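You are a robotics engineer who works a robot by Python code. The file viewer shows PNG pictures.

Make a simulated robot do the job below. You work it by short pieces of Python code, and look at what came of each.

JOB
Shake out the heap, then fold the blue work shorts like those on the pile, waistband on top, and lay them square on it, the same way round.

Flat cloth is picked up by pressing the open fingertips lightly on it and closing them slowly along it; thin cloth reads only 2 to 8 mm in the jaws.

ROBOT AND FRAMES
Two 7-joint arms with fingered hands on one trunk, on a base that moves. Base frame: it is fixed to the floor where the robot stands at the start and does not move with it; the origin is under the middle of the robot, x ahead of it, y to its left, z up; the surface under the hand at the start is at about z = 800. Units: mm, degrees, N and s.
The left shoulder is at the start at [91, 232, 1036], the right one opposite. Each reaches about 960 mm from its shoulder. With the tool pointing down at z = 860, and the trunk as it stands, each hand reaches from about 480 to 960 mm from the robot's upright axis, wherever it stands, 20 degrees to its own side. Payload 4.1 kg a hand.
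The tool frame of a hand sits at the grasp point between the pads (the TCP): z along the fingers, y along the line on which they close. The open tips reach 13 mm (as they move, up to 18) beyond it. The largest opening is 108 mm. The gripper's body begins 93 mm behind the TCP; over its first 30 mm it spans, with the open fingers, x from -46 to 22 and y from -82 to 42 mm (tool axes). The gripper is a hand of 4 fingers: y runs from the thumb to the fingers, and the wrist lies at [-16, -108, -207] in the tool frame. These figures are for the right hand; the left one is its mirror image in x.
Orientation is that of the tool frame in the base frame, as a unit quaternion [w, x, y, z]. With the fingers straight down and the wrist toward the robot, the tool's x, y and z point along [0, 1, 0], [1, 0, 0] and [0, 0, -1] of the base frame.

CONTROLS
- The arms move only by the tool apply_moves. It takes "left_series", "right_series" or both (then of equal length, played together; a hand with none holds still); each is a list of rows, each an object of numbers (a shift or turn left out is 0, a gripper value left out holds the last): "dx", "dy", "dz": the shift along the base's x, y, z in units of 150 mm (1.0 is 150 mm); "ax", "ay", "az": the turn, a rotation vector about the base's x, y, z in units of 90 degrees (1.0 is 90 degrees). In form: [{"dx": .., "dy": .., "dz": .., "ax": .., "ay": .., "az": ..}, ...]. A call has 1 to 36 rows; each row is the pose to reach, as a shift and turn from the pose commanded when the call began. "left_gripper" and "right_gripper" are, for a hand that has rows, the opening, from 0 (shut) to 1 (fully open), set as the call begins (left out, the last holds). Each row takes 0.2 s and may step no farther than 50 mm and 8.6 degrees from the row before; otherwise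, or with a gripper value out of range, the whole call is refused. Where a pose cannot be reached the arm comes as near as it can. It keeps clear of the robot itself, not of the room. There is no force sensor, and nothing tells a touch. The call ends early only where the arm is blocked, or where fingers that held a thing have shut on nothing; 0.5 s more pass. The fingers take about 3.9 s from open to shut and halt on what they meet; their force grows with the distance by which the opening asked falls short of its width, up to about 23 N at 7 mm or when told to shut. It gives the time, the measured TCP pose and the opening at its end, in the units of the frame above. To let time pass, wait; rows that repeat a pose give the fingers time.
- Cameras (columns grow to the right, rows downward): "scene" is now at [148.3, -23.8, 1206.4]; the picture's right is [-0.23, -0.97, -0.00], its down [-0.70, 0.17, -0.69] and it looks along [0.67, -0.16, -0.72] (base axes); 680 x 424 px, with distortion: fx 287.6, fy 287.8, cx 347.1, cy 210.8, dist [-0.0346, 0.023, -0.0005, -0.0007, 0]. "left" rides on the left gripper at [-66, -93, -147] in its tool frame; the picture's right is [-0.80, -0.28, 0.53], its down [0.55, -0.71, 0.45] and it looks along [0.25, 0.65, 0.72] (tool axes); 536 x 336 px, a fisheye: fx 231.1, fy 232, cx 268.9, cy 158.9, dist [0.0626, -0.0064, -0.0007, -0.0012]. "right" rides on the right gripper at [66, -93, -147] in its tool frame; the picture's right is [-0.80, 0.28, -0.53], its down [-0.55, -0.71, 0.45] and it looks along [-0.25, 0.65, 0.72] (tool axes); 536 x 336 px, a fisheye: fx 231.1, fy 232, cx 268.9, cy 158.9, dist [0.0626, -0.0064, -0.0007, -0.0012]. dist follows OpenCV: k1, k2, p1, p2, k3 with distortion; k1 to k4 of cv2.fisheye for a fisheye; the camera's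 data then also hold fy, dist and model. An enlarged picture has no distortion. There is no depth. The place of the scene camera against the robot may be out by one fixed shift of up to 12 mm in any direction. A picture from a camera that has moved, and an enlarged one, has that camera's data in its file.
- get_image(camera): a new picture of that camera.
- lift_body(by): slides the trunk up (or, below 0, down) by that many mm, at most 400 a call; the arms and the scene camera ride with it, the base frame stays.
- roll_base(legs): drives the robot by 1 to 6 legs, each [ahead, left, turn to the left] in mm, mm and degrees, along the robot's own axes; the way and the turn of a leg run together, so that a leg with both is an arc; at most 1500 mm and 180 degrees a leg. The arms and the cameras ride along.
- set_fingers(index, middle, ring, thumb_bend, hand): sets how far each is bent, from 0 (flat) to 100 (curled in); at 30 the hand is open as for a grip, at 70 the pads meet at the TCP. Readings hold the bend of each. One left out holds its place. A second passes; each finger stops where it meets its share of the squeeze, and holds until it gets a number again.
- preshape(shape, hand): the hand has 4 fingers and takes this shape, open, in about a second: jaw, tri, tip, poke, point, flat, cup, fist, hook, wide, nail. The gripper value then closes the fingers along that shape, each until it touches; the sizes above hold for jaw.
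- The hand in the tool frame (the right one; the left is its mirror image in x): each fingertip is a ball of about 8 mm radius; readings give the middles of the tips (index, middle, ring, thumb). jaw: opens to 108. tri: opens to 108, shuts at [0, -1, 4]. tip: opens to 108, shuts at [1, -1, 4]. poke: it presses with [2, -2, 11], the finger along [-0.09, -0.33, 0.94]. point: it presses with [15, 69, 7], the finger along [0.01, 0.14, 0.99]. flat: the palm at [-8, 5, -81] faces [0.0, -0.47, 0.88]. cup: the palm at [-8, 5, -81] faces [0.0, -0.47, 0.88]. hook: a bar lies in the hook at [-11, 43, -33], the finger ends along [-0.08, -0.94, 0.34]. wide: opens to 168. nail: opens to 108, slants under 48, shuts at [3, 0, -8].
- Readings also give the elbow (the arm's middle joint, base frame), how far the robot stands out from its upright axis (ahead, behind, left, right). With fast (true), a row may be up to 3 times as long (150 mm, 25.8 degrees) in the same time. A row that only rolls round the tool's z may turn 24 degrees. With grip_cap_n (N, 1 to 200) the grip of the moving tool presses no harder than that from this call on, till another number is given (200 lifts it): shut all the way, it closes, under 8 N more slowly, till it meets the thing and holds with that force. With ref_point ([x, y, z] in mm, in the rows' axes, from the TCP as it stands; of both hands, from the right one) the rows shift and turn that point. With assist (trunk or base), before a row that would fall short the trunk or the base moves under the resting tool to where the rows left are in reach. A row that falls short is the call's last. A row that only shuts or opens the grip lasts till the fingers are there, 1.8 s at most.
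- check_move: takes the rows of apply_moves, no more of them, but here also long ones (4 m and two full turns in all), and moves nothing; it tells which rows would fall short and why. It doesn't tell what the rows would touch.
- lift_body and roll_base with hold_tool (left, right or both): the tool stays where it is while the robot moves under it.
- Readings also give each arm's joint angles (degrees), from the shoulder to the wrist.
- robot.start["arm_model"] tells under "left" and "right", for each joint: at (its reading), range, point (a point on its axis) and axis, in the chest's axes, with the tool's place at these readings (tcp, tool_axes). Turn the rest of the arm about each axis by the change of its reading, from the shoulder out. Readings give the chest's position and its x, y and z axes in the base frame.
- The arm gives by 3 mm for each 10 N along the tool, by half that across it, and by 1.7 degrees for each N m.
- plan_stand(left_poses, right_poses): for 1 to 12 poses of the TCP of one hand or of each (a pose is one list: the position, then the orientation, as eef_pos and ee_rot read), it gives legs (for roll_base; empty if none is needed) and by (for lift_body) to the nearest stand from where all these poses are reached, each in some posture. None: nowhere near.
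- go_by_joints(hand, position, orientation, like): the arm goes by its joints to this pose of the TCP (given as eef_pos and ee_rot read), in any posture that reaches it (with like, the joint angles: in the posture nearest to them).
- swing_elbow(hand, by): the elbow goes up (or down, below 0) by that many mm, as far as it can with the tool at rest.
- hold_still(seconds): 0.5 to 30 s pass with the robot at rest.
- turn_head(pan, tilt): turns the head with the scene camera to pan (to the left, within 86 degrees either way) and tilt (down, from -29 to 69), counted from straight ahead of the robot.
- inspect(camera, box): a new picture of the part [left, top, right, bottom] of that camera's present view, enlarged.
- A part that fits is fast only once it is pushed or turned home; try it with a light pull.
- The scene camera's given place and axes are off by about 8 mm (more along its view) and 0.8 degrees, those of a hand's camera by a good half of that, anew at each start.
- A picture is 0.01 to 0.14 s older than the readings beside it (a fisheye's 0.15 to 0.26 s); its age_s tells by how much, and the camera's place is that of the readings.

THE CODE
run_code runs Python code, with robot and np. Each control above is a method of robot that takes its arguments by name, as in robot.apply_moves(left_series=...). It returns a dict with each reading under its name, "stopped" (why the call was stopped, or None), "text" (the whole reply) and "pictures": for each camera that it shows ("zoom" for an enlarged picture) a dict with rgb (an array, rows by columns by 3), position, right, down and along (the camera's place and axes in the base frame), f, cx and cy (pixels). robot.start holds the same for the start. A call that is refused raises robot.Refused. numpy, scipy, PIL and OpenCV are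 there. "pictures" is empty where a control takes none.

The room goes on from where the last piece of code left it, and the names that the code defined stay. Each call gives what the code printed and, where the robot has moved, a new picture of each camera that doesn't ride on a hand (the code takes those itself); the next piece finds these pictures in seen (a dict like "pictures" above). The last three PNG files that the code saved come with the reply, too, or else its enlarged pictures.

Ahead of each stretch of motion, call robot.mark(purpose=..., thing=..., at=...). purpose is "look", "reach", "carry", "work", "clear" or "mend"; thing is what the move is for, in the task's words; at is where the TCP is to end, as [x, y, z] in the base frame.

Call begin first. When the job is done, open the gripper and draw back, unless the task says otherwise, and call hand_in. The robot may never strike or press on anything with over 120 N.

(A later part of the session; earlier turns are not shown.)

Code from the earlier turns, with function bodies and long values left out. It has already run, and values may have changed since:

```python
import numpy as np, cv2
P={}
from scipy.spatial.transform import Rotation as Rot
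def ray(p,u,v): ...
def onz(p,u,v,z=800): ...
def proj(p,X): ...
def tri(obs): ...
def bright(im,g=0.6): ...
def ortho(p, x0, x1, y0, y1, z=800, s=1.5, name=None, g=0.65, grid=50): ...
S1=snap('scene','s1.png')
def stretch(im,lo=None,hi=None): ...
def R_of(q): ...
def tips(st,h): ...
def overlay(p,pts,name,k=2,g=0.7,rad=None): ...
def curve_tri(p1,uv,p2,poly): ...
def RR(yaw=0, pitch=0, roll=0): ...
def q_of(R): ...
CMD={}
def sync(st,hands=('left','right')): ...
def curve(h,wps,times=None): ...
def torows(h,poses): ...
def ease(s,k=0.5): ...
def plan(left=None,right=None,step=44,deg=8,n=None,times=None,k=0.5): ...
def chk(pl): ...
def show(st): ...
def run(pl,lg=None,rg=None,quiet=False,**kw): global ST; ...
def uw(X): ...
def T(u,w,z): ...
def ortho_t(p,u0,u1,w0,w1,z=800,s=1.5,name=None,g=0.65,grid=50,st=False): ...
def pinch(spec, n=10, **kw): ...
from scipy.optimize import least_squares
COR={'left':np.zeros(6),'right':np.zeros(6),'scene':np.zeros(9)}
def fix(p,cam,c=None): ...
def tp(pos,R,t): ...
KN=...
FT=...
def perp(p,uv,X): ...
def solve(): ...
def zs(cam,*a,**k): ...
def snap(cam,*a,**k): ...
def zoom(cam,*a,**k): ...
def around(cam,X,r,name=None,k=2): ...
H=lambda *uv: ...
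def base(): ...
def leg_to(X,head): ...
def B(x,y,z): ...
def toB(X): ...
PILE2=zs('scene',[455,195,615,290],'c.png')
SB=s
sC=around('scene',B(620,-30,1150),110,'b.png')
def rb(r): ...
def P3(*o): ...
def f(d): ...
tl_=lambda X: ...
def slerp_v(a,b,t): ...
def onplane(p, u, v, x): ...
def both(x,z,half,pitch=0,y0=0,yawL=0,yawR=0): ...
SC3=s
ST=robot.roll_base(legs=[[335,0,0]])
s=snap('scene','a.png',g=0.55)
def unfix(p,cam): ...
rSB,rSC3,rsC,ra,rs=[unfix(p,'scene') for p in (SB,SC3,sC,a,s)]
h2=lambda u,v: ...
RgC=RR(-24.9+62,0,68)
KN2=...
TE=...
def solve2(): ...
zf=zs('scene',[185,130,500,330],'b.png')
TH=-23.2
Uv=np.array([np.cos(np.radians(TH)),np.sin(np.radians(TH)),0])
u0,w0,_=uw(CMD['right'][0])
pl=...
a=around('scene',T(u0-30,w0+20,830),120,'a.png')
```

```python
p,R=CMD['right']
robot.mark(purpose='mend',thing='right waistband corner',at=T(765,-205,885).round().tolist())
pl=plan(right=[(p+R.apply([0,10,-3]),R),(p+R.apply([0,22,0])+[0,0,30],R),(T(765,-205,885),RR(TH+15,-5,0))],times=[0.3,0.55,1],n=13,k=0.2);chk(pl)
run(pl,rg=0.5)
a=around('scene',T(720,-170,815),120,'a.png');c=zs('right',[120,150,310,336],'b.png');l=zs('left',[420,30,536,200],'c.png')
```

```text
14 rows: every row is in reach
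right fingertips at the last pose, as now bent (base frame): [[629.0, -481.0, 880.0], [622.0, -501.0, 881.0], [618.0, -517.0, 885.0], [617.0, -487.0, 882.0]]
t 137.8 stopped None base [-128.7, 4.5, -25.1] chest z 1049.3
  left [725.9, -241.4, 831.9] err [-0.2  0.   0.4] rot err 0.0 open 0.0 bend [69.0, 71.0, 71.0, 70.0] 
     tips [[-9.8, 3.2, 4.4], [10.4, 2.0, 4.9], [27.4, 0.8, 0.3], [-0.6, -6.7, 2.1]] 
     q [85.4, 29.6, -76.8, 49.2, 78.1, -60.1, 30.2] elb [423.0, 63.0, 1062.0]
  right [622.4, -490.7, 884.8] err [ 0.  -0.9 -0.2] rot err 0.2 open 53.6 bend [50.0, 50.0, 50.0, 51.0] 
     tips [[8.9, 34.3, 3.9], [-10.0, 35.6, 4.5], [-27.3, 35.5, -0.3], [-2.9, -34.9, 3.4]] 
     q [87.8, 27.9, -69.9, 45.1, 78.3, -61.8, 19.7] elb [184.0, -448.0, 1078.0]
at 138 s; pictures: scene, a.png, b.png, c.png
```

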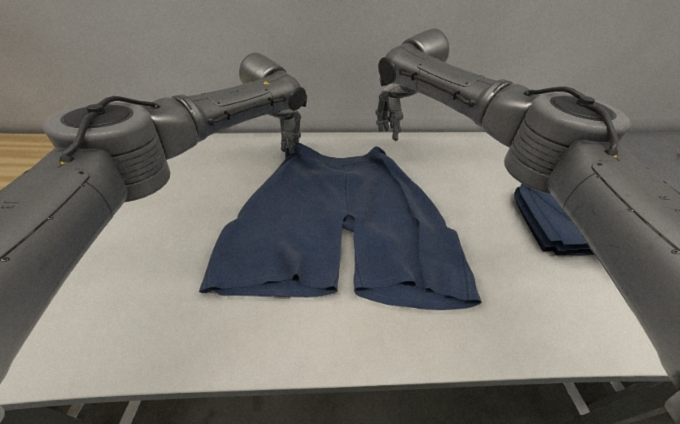

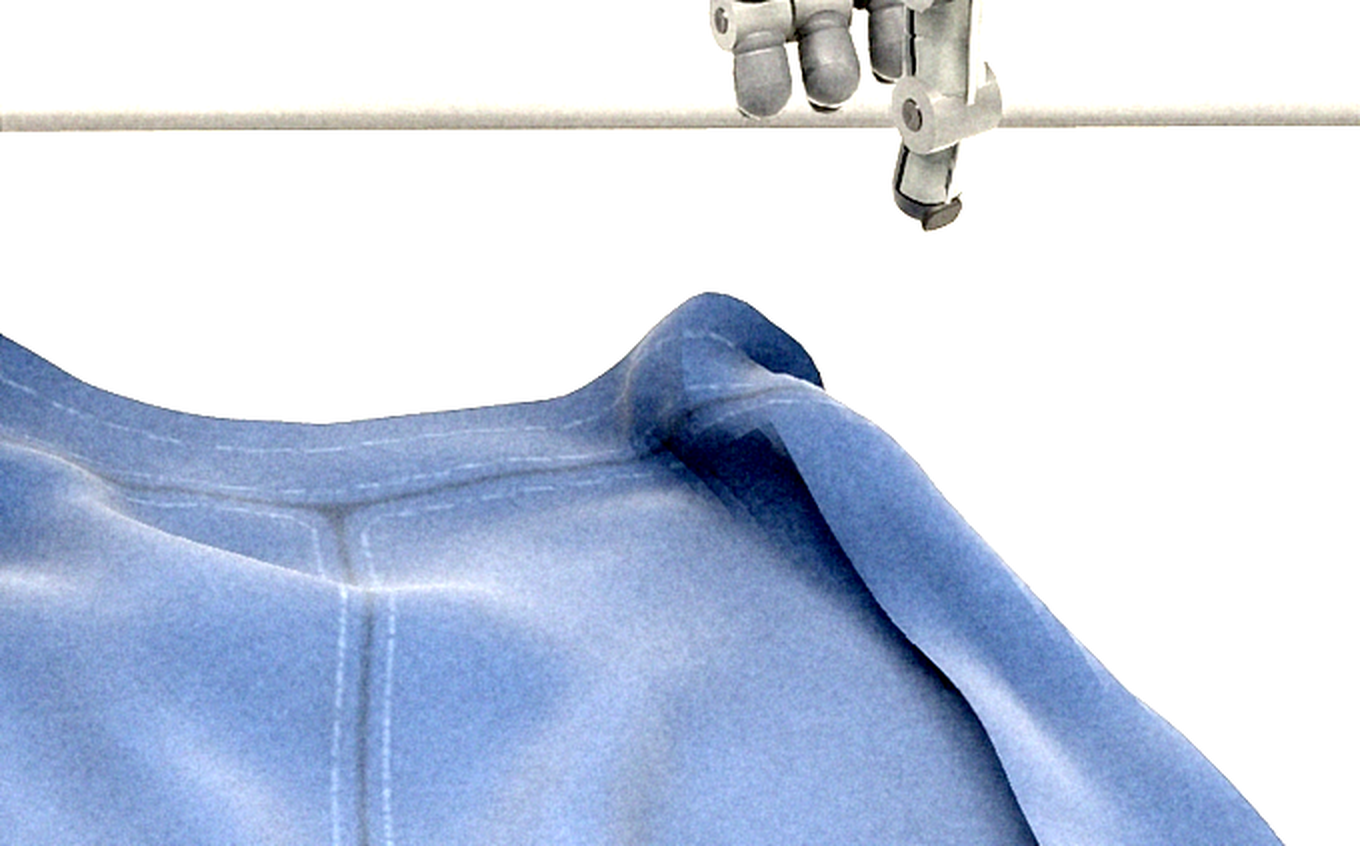

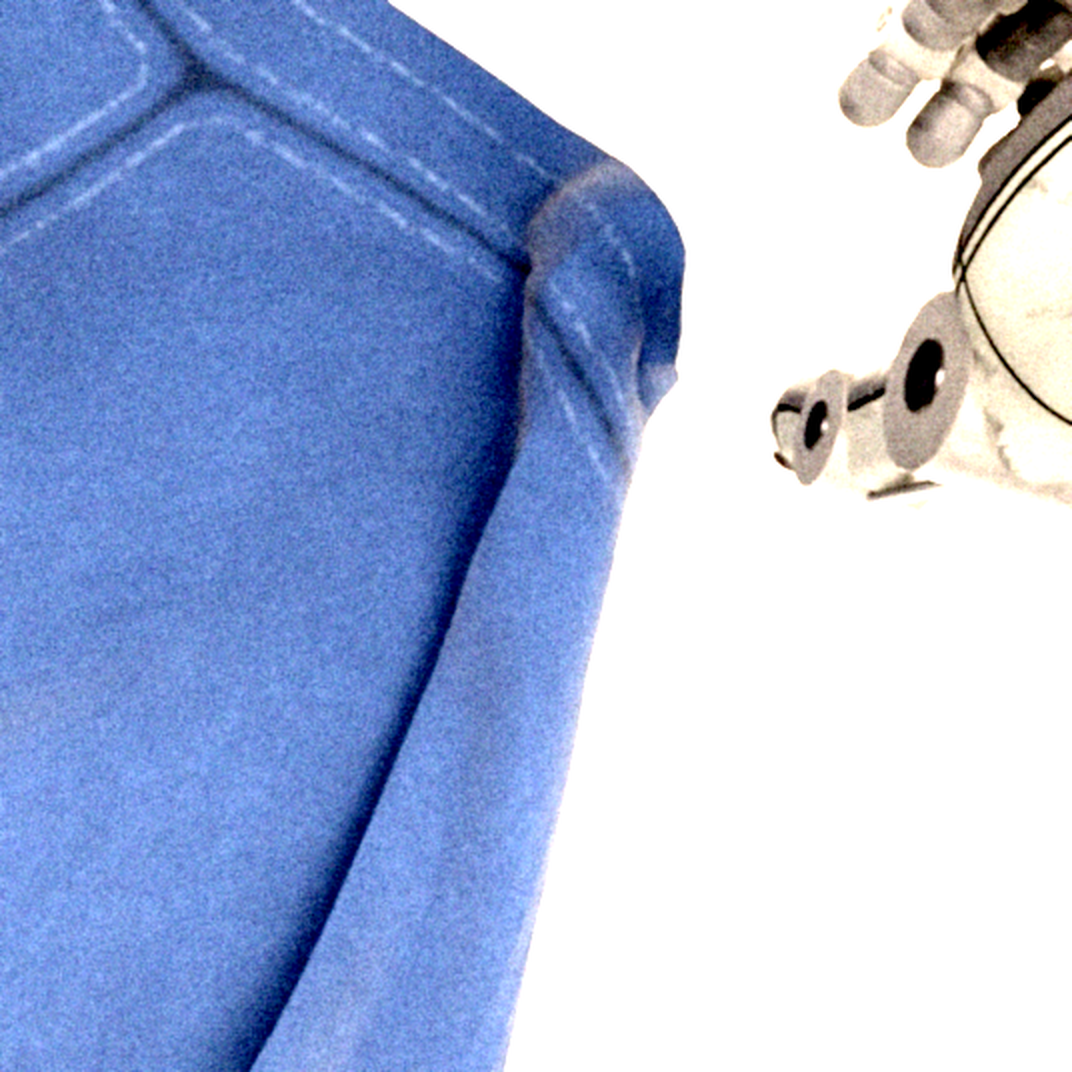

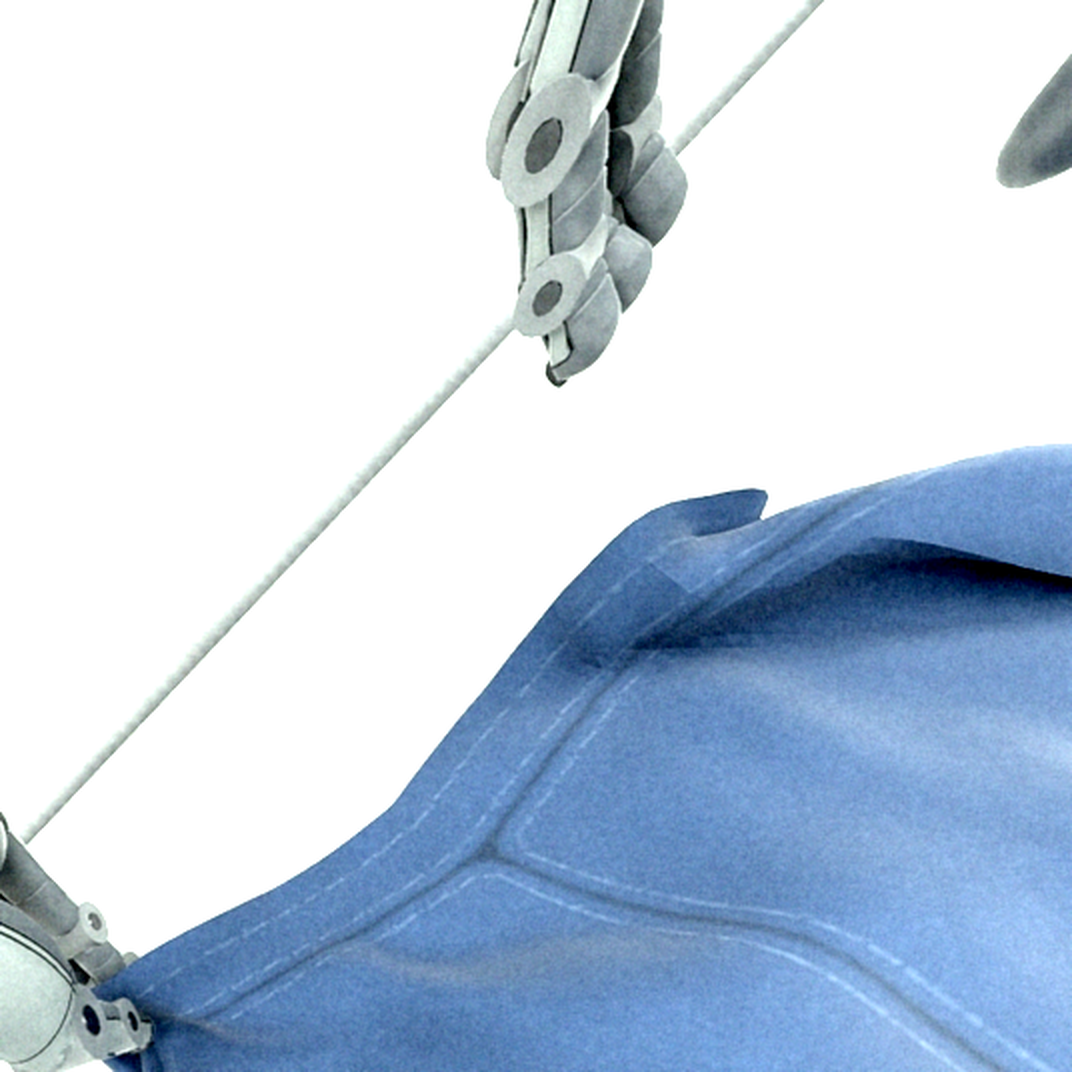

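```python
def ut(r): return uw(r[0]).tolist(),r[1].tolist()
edc=np.array([(390,0),(500,85),(605,155),(650,190),(685,250),(680,320),(677,378),(645,420)])/2
for uv in [(560,397),(620,360),(665,320),(710,292),(760,310),(805,345),(822,385)]: print(uv,ut(curve_tri(a,H(*uv),c,edc)))
print('left cam')
for uv in [(560,595),(640,520),(700,500),(765,492),(762,517)]: print(uv,ut(curve_tri(l,H(*uv),c,edc)))
print('T',ut(tri([(a,*H(340,512)),(c,*H(195,80)),(l,*H(490,853))])))
print('seam end',ut(tri([(a,*H(800,388)),(c,*H(625,465)),(l,*H(850,500))])),ut(tri([(c,*H(625,465)),(l,*H(850,500))])))
out=np.array([(630,480),(600,610),(560,780),(530,930),(505,1070)])/2
for uv in [(880,425),(960,510),(1040,595),(1130,690)]: print('outer',ut(curve_tri(a,H(*uv),c,out)))
inn=np.array([(528,300),(520,440),(470,560),(440,660),(370,800),(300,985),(250,1070)])/2
for uv in [(790,450),(830,530),(900,630),(960,690)]: print('inner',ut(curve_tri(a,H(*uv),c,inn)))
```

```text
(560, 397) ([770.9, -138.6, 804.5], [0.4, 0.4])
(620, 360) ([768.0, -152.9, 817.1], [0.2, 0.2])
(665, 320) ([763.1, -162.6, 831.5], [0.1, 0.1])
(710, 292) ([759.0, -172.8, 841.6], [0.0, 0.0])
(760, 310) ([757.5, -185.3, 837.3], [0.3, 0.3])
(805, 345) ([747.4, -195.8, 833.3], [0.1, 0.1])
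(822, 385) ([747.0, -201.2, 822.1], [0.0, 0.0])
left cam
(560, 595) ([767.3, -163.4, 823.7], [0.5, 0.5])
(640, 520) ([743.3, -141.6, 866.5], [0.0, 0.0])
(700, 500) ([751.3, -192.1, 834.7], [0.1, 0.1])
(765, 492) ([740.7, -202.7, 829.8], [0.0, 0.0])
(762, 517) ([739.3, -207.0, 819.8], [0.2, 0.2])
T ([721.1, -80.7, 801.1], [1.6, 1.9, 0.8])
seam end ([719.0, -197.7, 835.8], [7.3, 9.4, 3.2]) ([721.1, -209.5, 823.3], [2.0, 2.0])
outer ([716.3, -210.7, 829.4], [0.3, 0.3])
outer ([692.9, -227.1, 820.1], [0.0, 0.0])
outer ([669.3, -243.1, 811.7], [0.1, 0.1])
outer ([645.0, -261.4, 801.7], [0.1, 0.1])
inner ([709.3, -187.3, 826.9], [0.4, 0.4])
inner ([692.8, -196.6, 814.9], [0.1, 0.1])
inner ([666.8, -210.7, 803.9], [0.1, 0.1])
inner ([640.8, -220.1, 805.3], [0.2, 0.2])
at 138 s; pictures: none, as the robot has not moved
```

```python
RG=RR(TH,-5,-13);G=T(741,-162,818)
print([uw(G+RG.apply(t)).tolist() for t in [[9,27,4],[-10,27,4],[-27,27,0],[-2,-27,3]]])
robot.mark(purpose='mend',thing='right waistband corner',at=G.round().tolist())
pl=plan(right=[(T(766,-168,862),RR(TH+3,-5,-10)),(T(756,-162,828),RG),(G,RG)],step=18);chk(pl)
run(pl,rg=0.37)
a=around('scene',T(730,-165,815),100,'a.png');c=zs('right',[170,140,330,300],'b.png');l=zs('left',[420,30,536,200],'c.png')
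```

```text
[[767.5, -154.7, 809.8], [767.5, -173.2, 814.1], [767.9, -188.8, 821.8], [713.8, -164.1, 817.8]]
10 rows: every row is in reach
right fingertips at the last pose, as now bent (base frame): [[650.0, -448.0, 810.0], [644.0, -465.0, 814.0], [638.0, -480.0, 822.0], [583.0, -430.0, 819.0]]
t 140.3 stopped None base [-128.7, 4.5, -25.1] chest z 1047.1
  left [726.0, -240.9, 832.1] err [-0.1  0.5  0.6] rot err 0.1 open 0.0 bend [69.0, 71.0, 71.0, 70.0] 
     tips [[-9.8, 3.2, 4.4], [10.4, 2.0, 4.9], [27.4, 0.8, 0.3], [-0.6, -6.7, 2.1]] 
     q [85.6, 29.7, -76.8, 49.2, 78.2, -60.3, 30.2] elb [423.0, 63.0, 1061.0]
  right [617.5, -440.5, 818.2] err [0.2 0.3 0.2] rot err 0.1 open 40.9 bend [55.0, 55.0, 56.0, 55.0] 
     tips [[9.0, 27.6, 3.8], [-9.0, 28.2, 3.9], [-27.8, 28.0, -0.1], [-2.4, -27.3, 3.1]] 
     q [87.0, 21.7, -83.1, 52.5, 61.5, -68.1, 50.6] elb [202.0, -415.0, 1051.0]
at 140 s; pictures: scene, a.png, b.png, c.png
```

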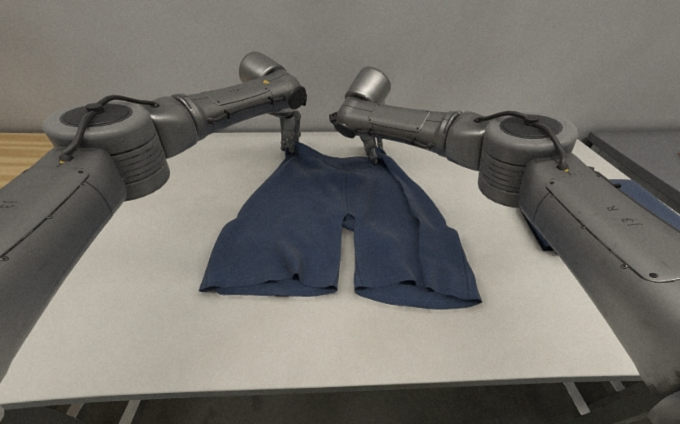

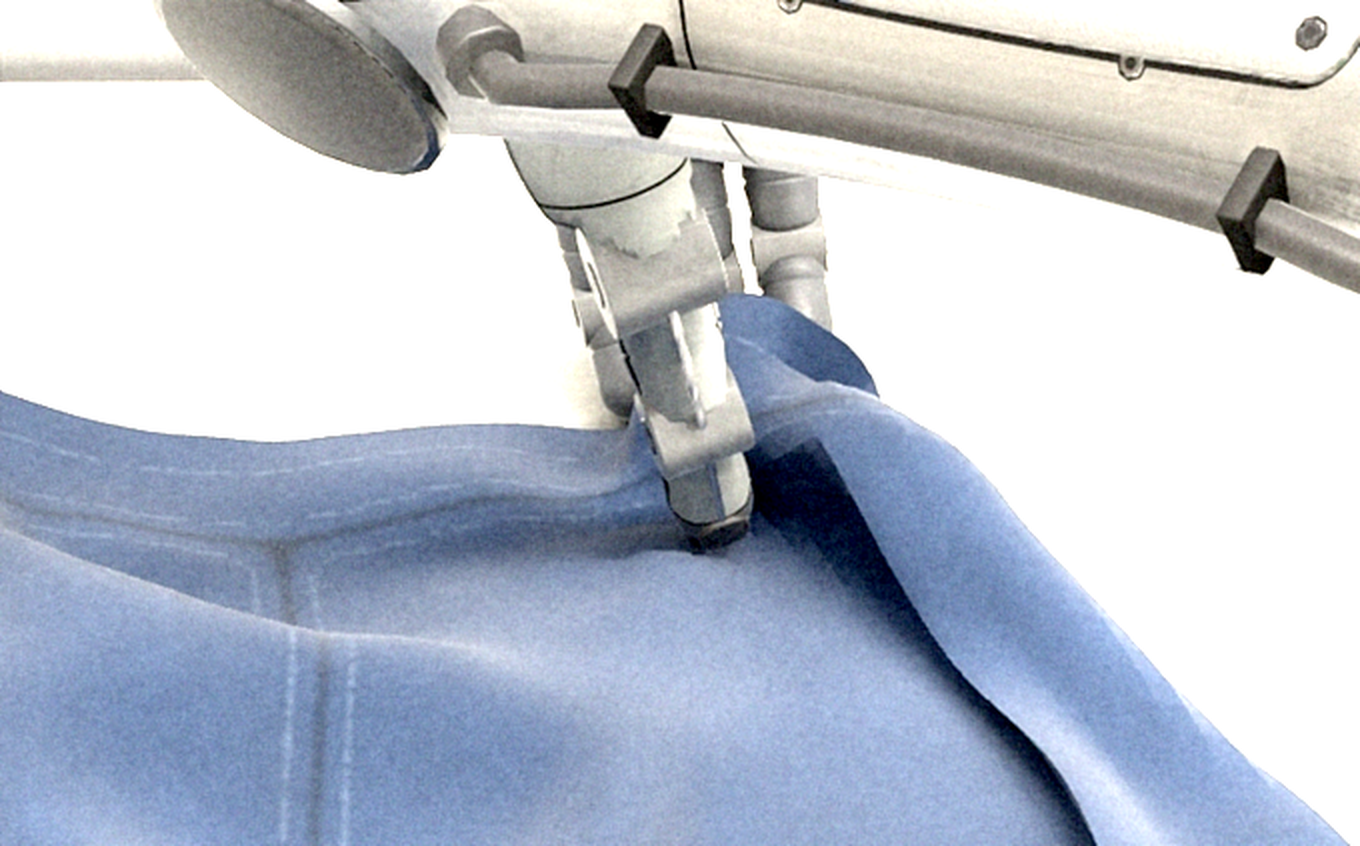

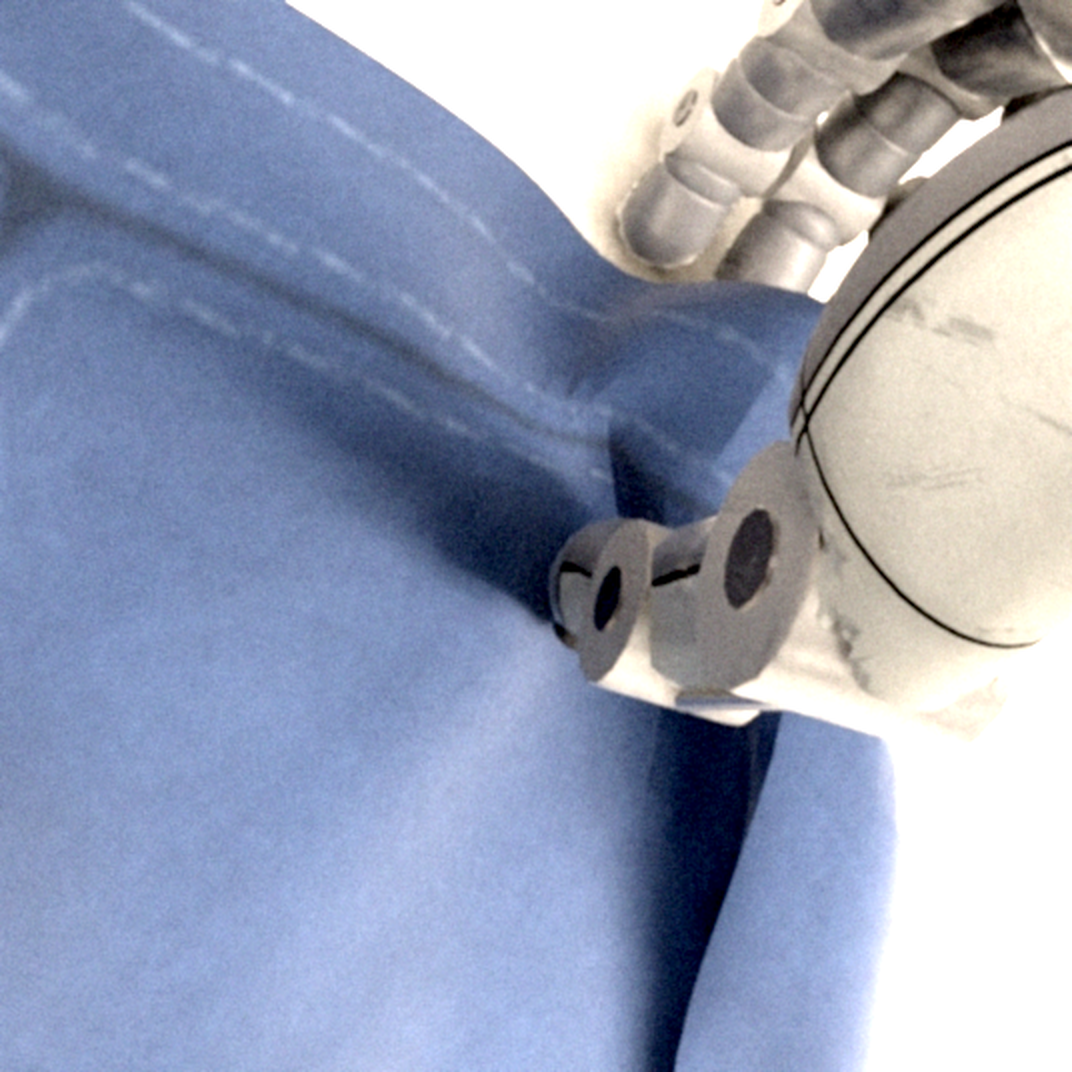

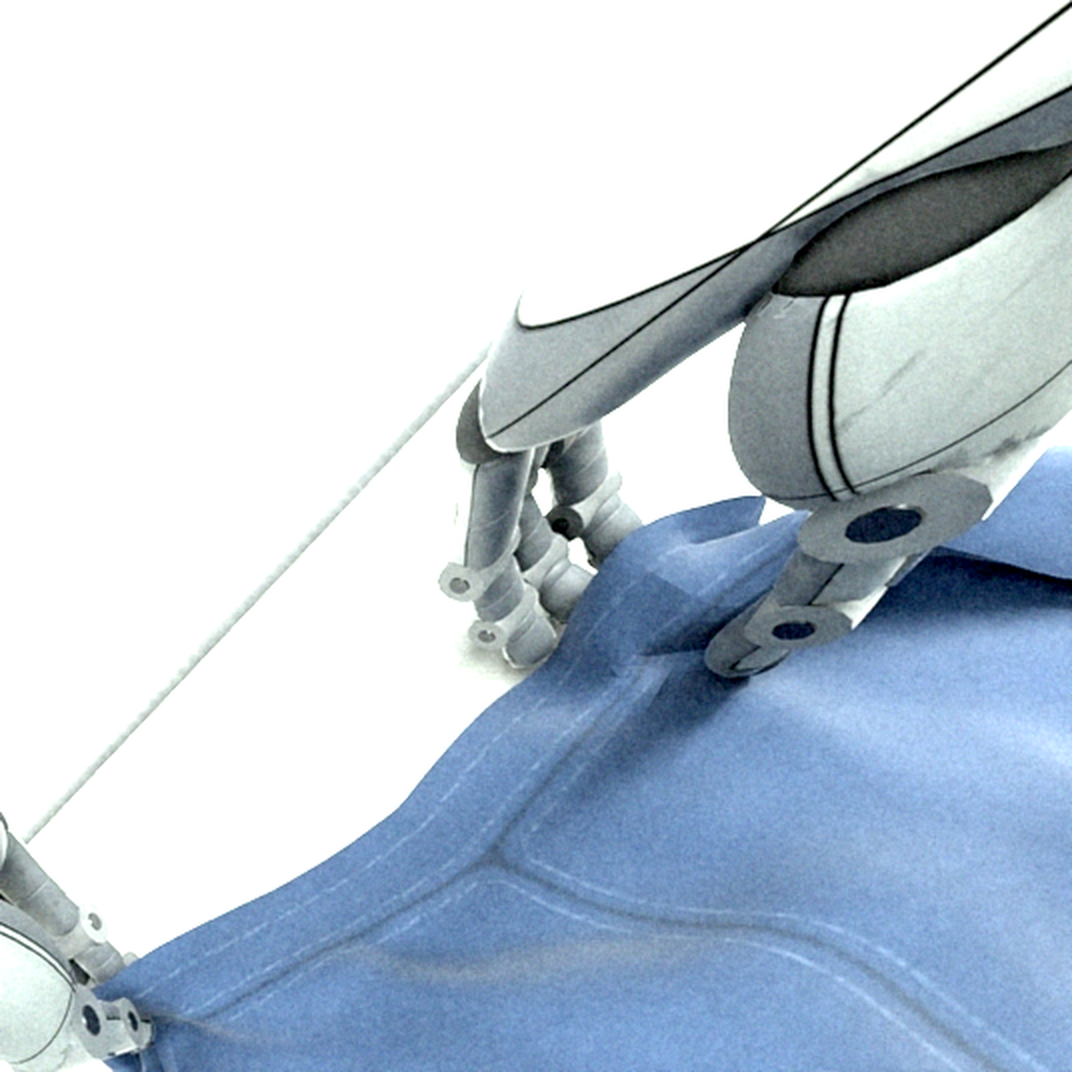

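```python
run(plan(right=[(T(744,-168,819),RG),(T(742,-176,819),RG)],n=3),quiet=True)
pinch({'right':(-10,819)},n=10,grip_cap_n=4)
a=around('scene',T(730,-165,815),100,'a.png');c=zs('right',[170,140,330,300],'b.png');l=zs('left',[420,30,536,200],'c.png')
```

```text
t 143.9 stopped None base [-128.7, 4.5, -25.1] chest z 1047.1
  left [726.0, -241.1, 831.9] err [-0.1  0.3  0.4] rot err 0.1 open 0.0 bend [69.0, 71.0, 71.0, 70.0] 
     tips [[-9.8, 3.2, 4.4], [10.4, 2.0, 4.9], [27.4, 0.8, 0.3], [-0.6, -6.7, 2.1]] 
     q [85.6, 29.6, -76.8, 49.2, 78.2, -60.3, 30.2] elb [423.0, 63.0, 1061.0]
  right [603.2, -449.8, 818.8] err [-0.4  0.2 -0.2] rot err 0.1 open 0.0 bend [69.0, 71.0, 72.0, 70.0] 
     tips [[9.9, 3.1, 3.9], [-10.6, 1.9, 4.9], [-27.3, 0.1, 0.2], [0.2, -11.0, 5.0]] 
     q [86.0, 25.5, -82.4, 58.4, 60.2, -69.4, 52.4] elb [190.0, -438.0, 1052.0]
at 144 s; pictures: scene, a.png, b.png, c.png
```

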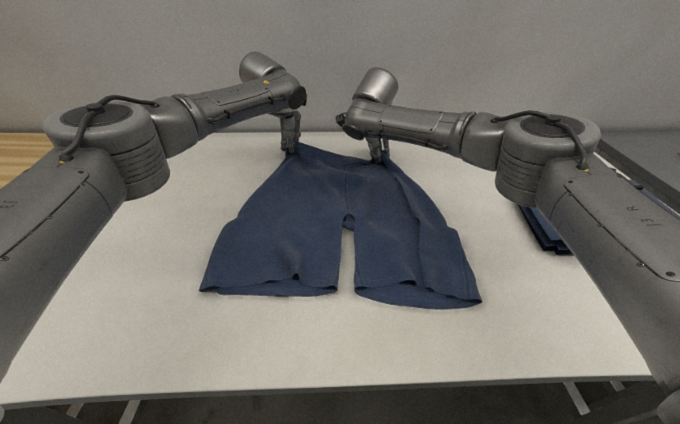

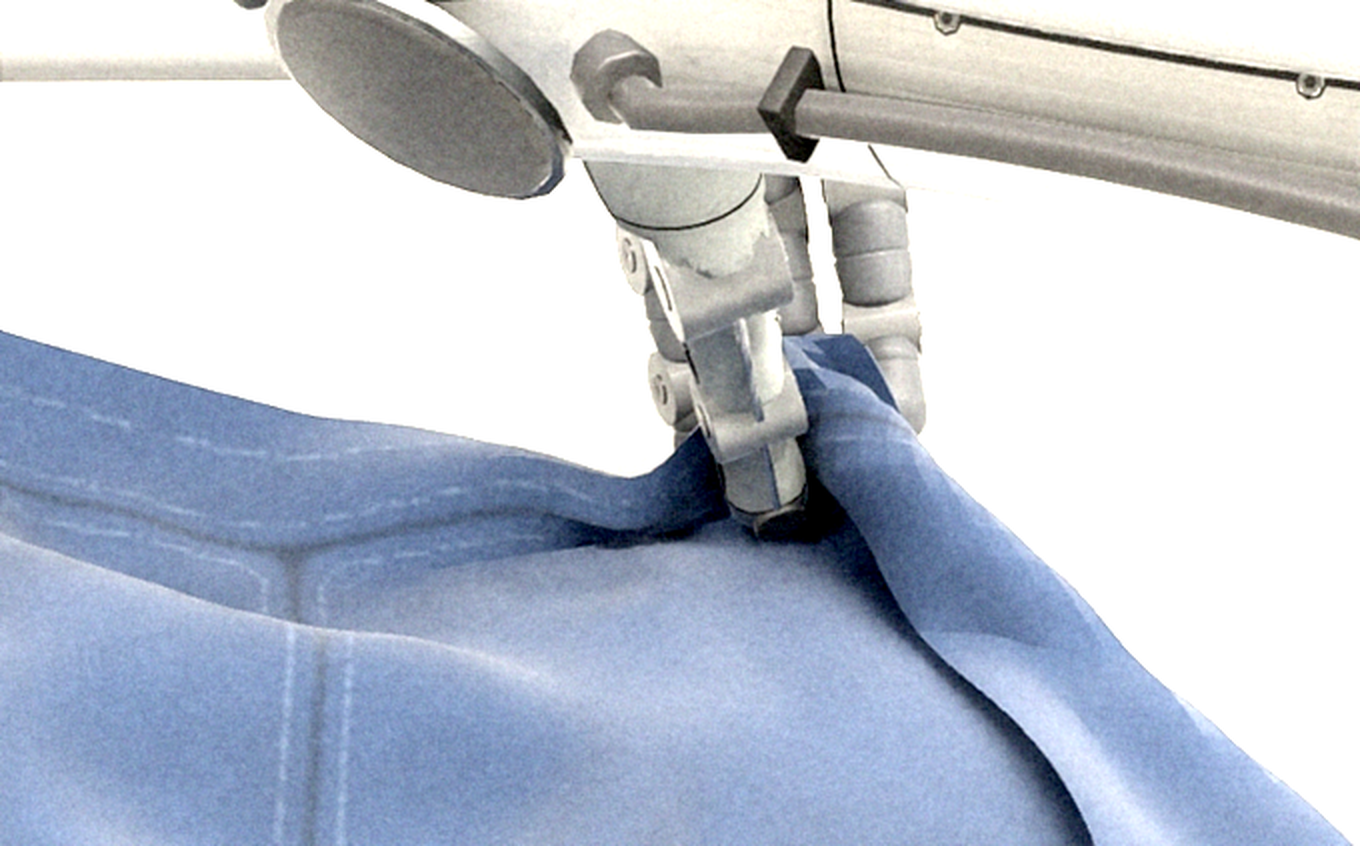

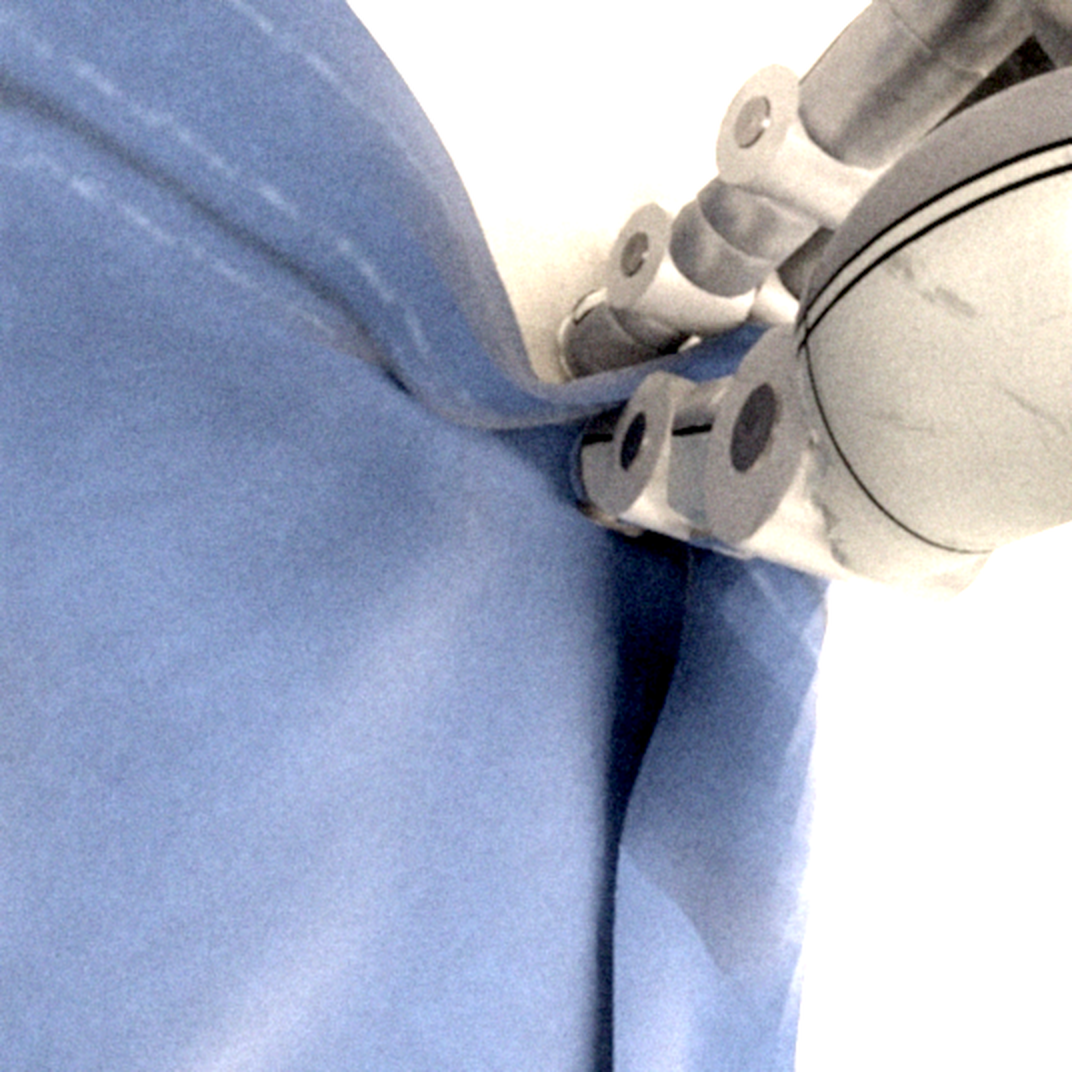

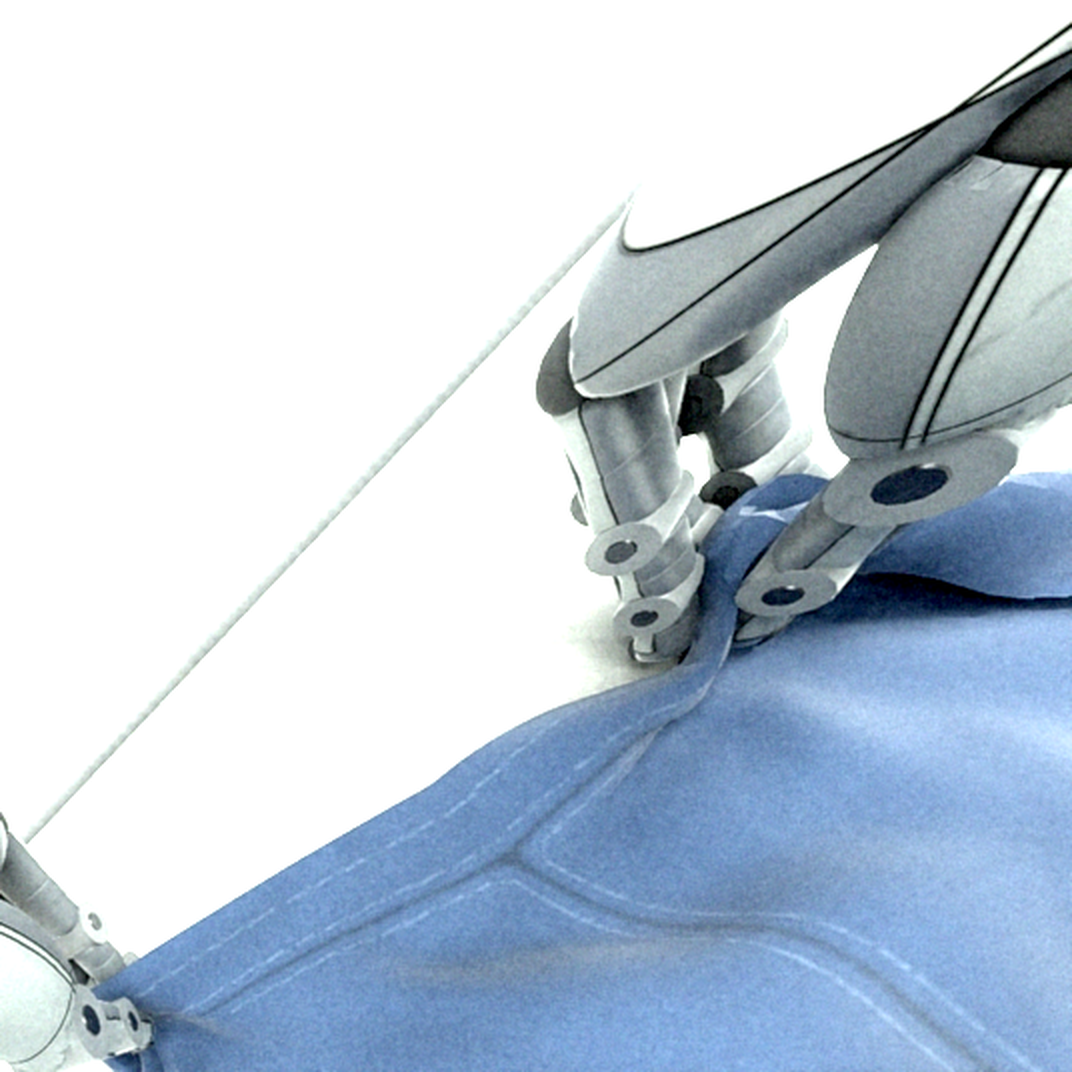

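```python
robot.mark(purpose='mend',thing='right waistband corner',at=T(758,-222,840).round().tolist())
run(plan(right=[(T(745,-178,836),RR(TH,-5,-8)),(T(758,-222,840),RR(TH,-5,-4))],step=8,k=0.2))
a=around('scene',T(740,-200,825),100,'a.png');c=zs('right',[170,140,330,300],'b.png');l=zs('left',[230,0,536,250],'c.png')
```

```text
t 146.8 stopped None base [-128.7, 4.5, -25.1] chest z 1047.1
  left [724.5, -243.9, 832.1] err [-1.6 -2.5  0.6] rot err 0.2 open 0.0 bend [69.0, 71.0, 71.0, 70.0] 
     tips [[-9.3, 4.1, 4.4], [10.4, 2.0, 4.9], [27.4, 0.8, 0.3], [-0.6, -6.7, 2.1]] 
     q [85.7, 29.4, -76.8, 49.2, 78.2, -60.3, 30.3] elb [423.0, 62.0, 1061.0]
  right [610.5, -499.4, 840.1] err [1.3 3.3 0.1] rot err 0.5 open 0.0 bend [69.0, 71.0, 72.0, 70.0] 
     tips [[10.3, 2.1, 4.5], [-10.6, 1.9, 4.9], [-27.3, 0.1, 0.2], [0.2, -11.0, 5.0]] 
     q [84.8, 29.1, -76.0, 53.0, 66.3, -63.4, 43.5] elb [177.0, -460.0, 1055.0]
at 147 s; pictures: scene, a.png, b.png, c.png
```

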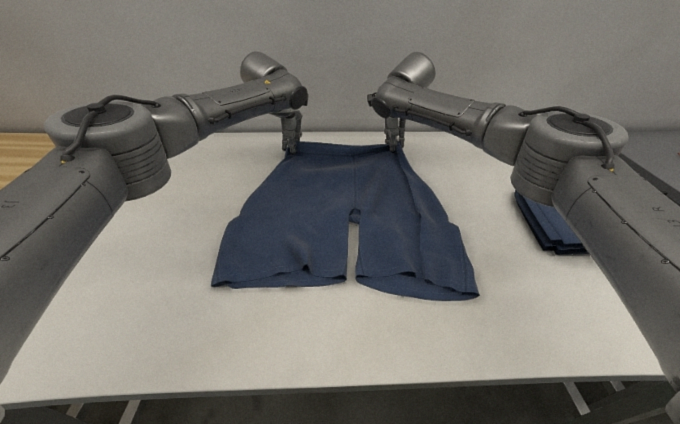

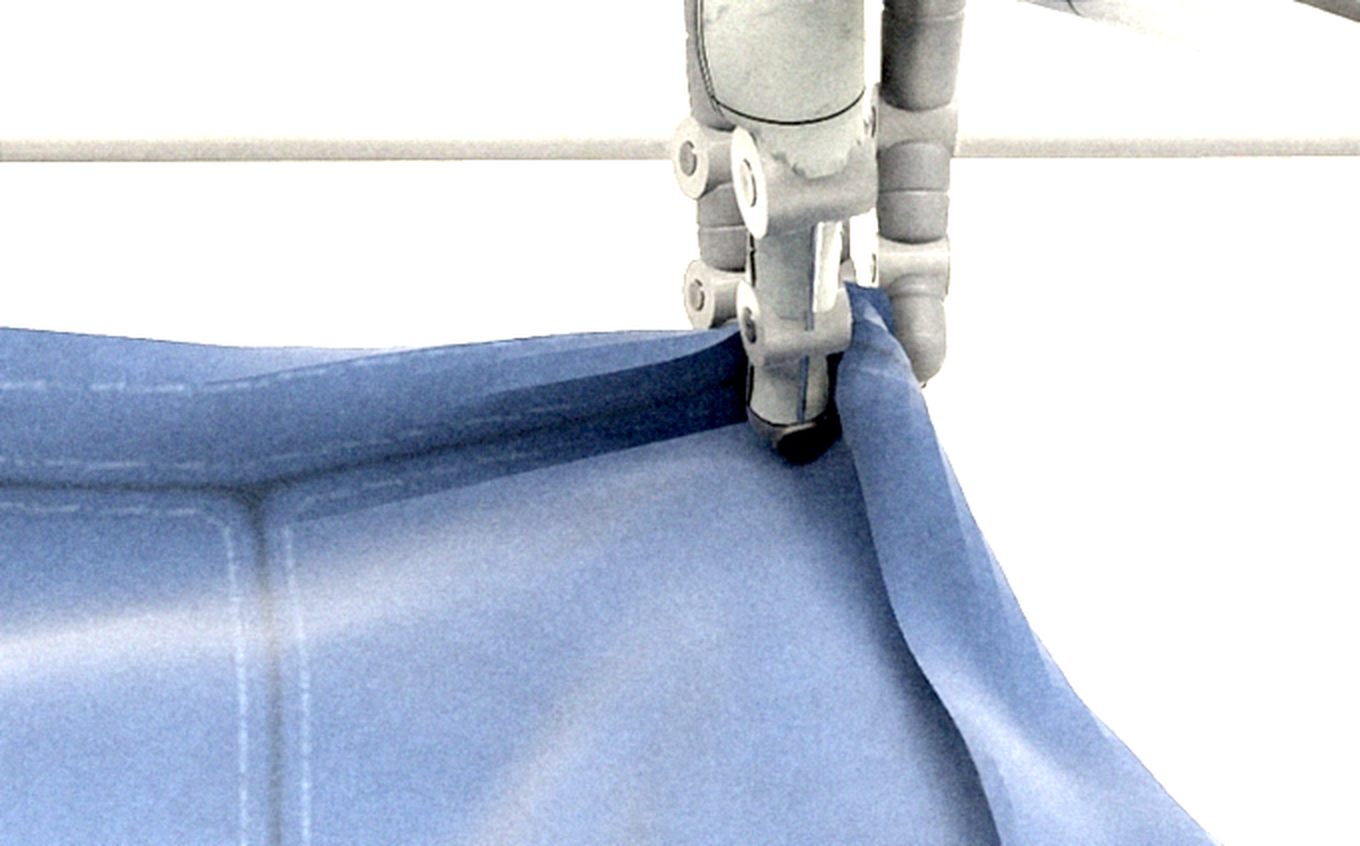

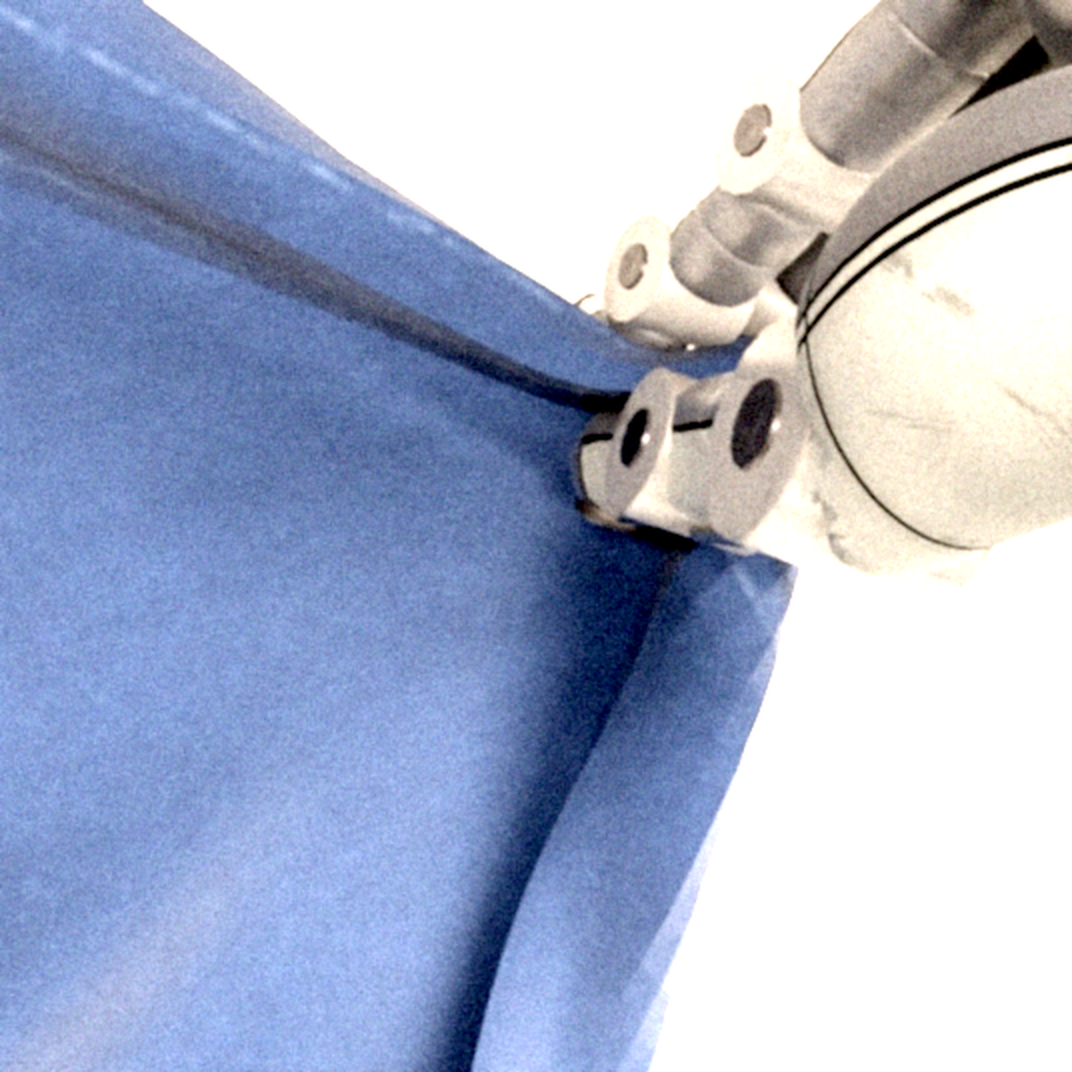

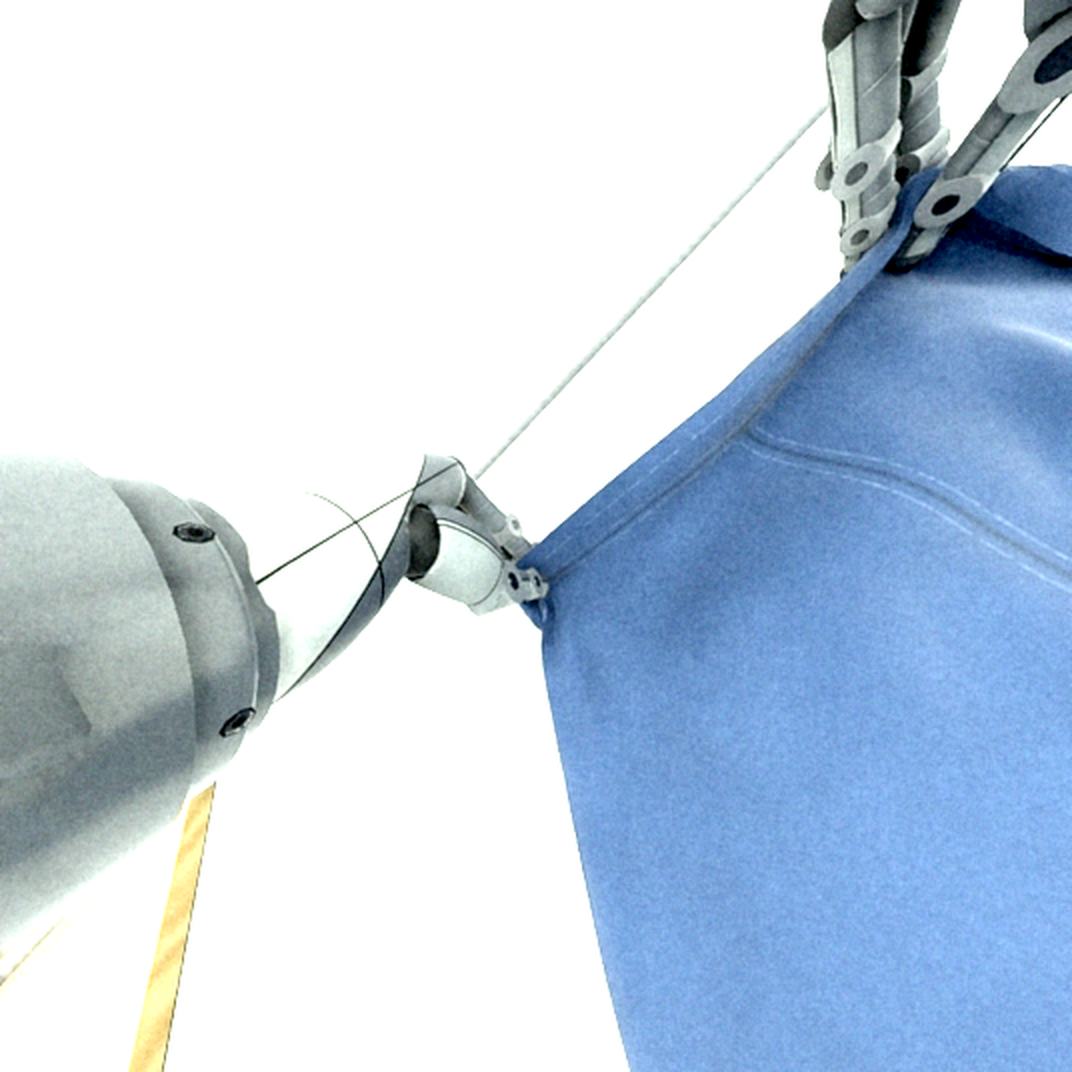

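```python
print('T',ut(tri([(a,*H(257,495)),(l,*H(745,430))])),uw(np.array(ST['left_eef_pos'])),uw(np.array(ST['right_eef_pos'])))
l2=zs('left',[225,160,315,250],'a.png');s2=around('scene',np.array(ST['left_eef_pos']),60,'b.png')
zf=zs('scene',[185,130,500,330]);ortho_t(zf,230,830,-400,300,z=806,s=1.6,name='c.png',st=True);
```

```text
T ([740.3, -106.9, 818.9], [0.9, 0.9]) [762.   61.2 832.1] [ 757.9 -218.5  840.1]
at 147 s; pictures: a.png, b.png, c.png
```

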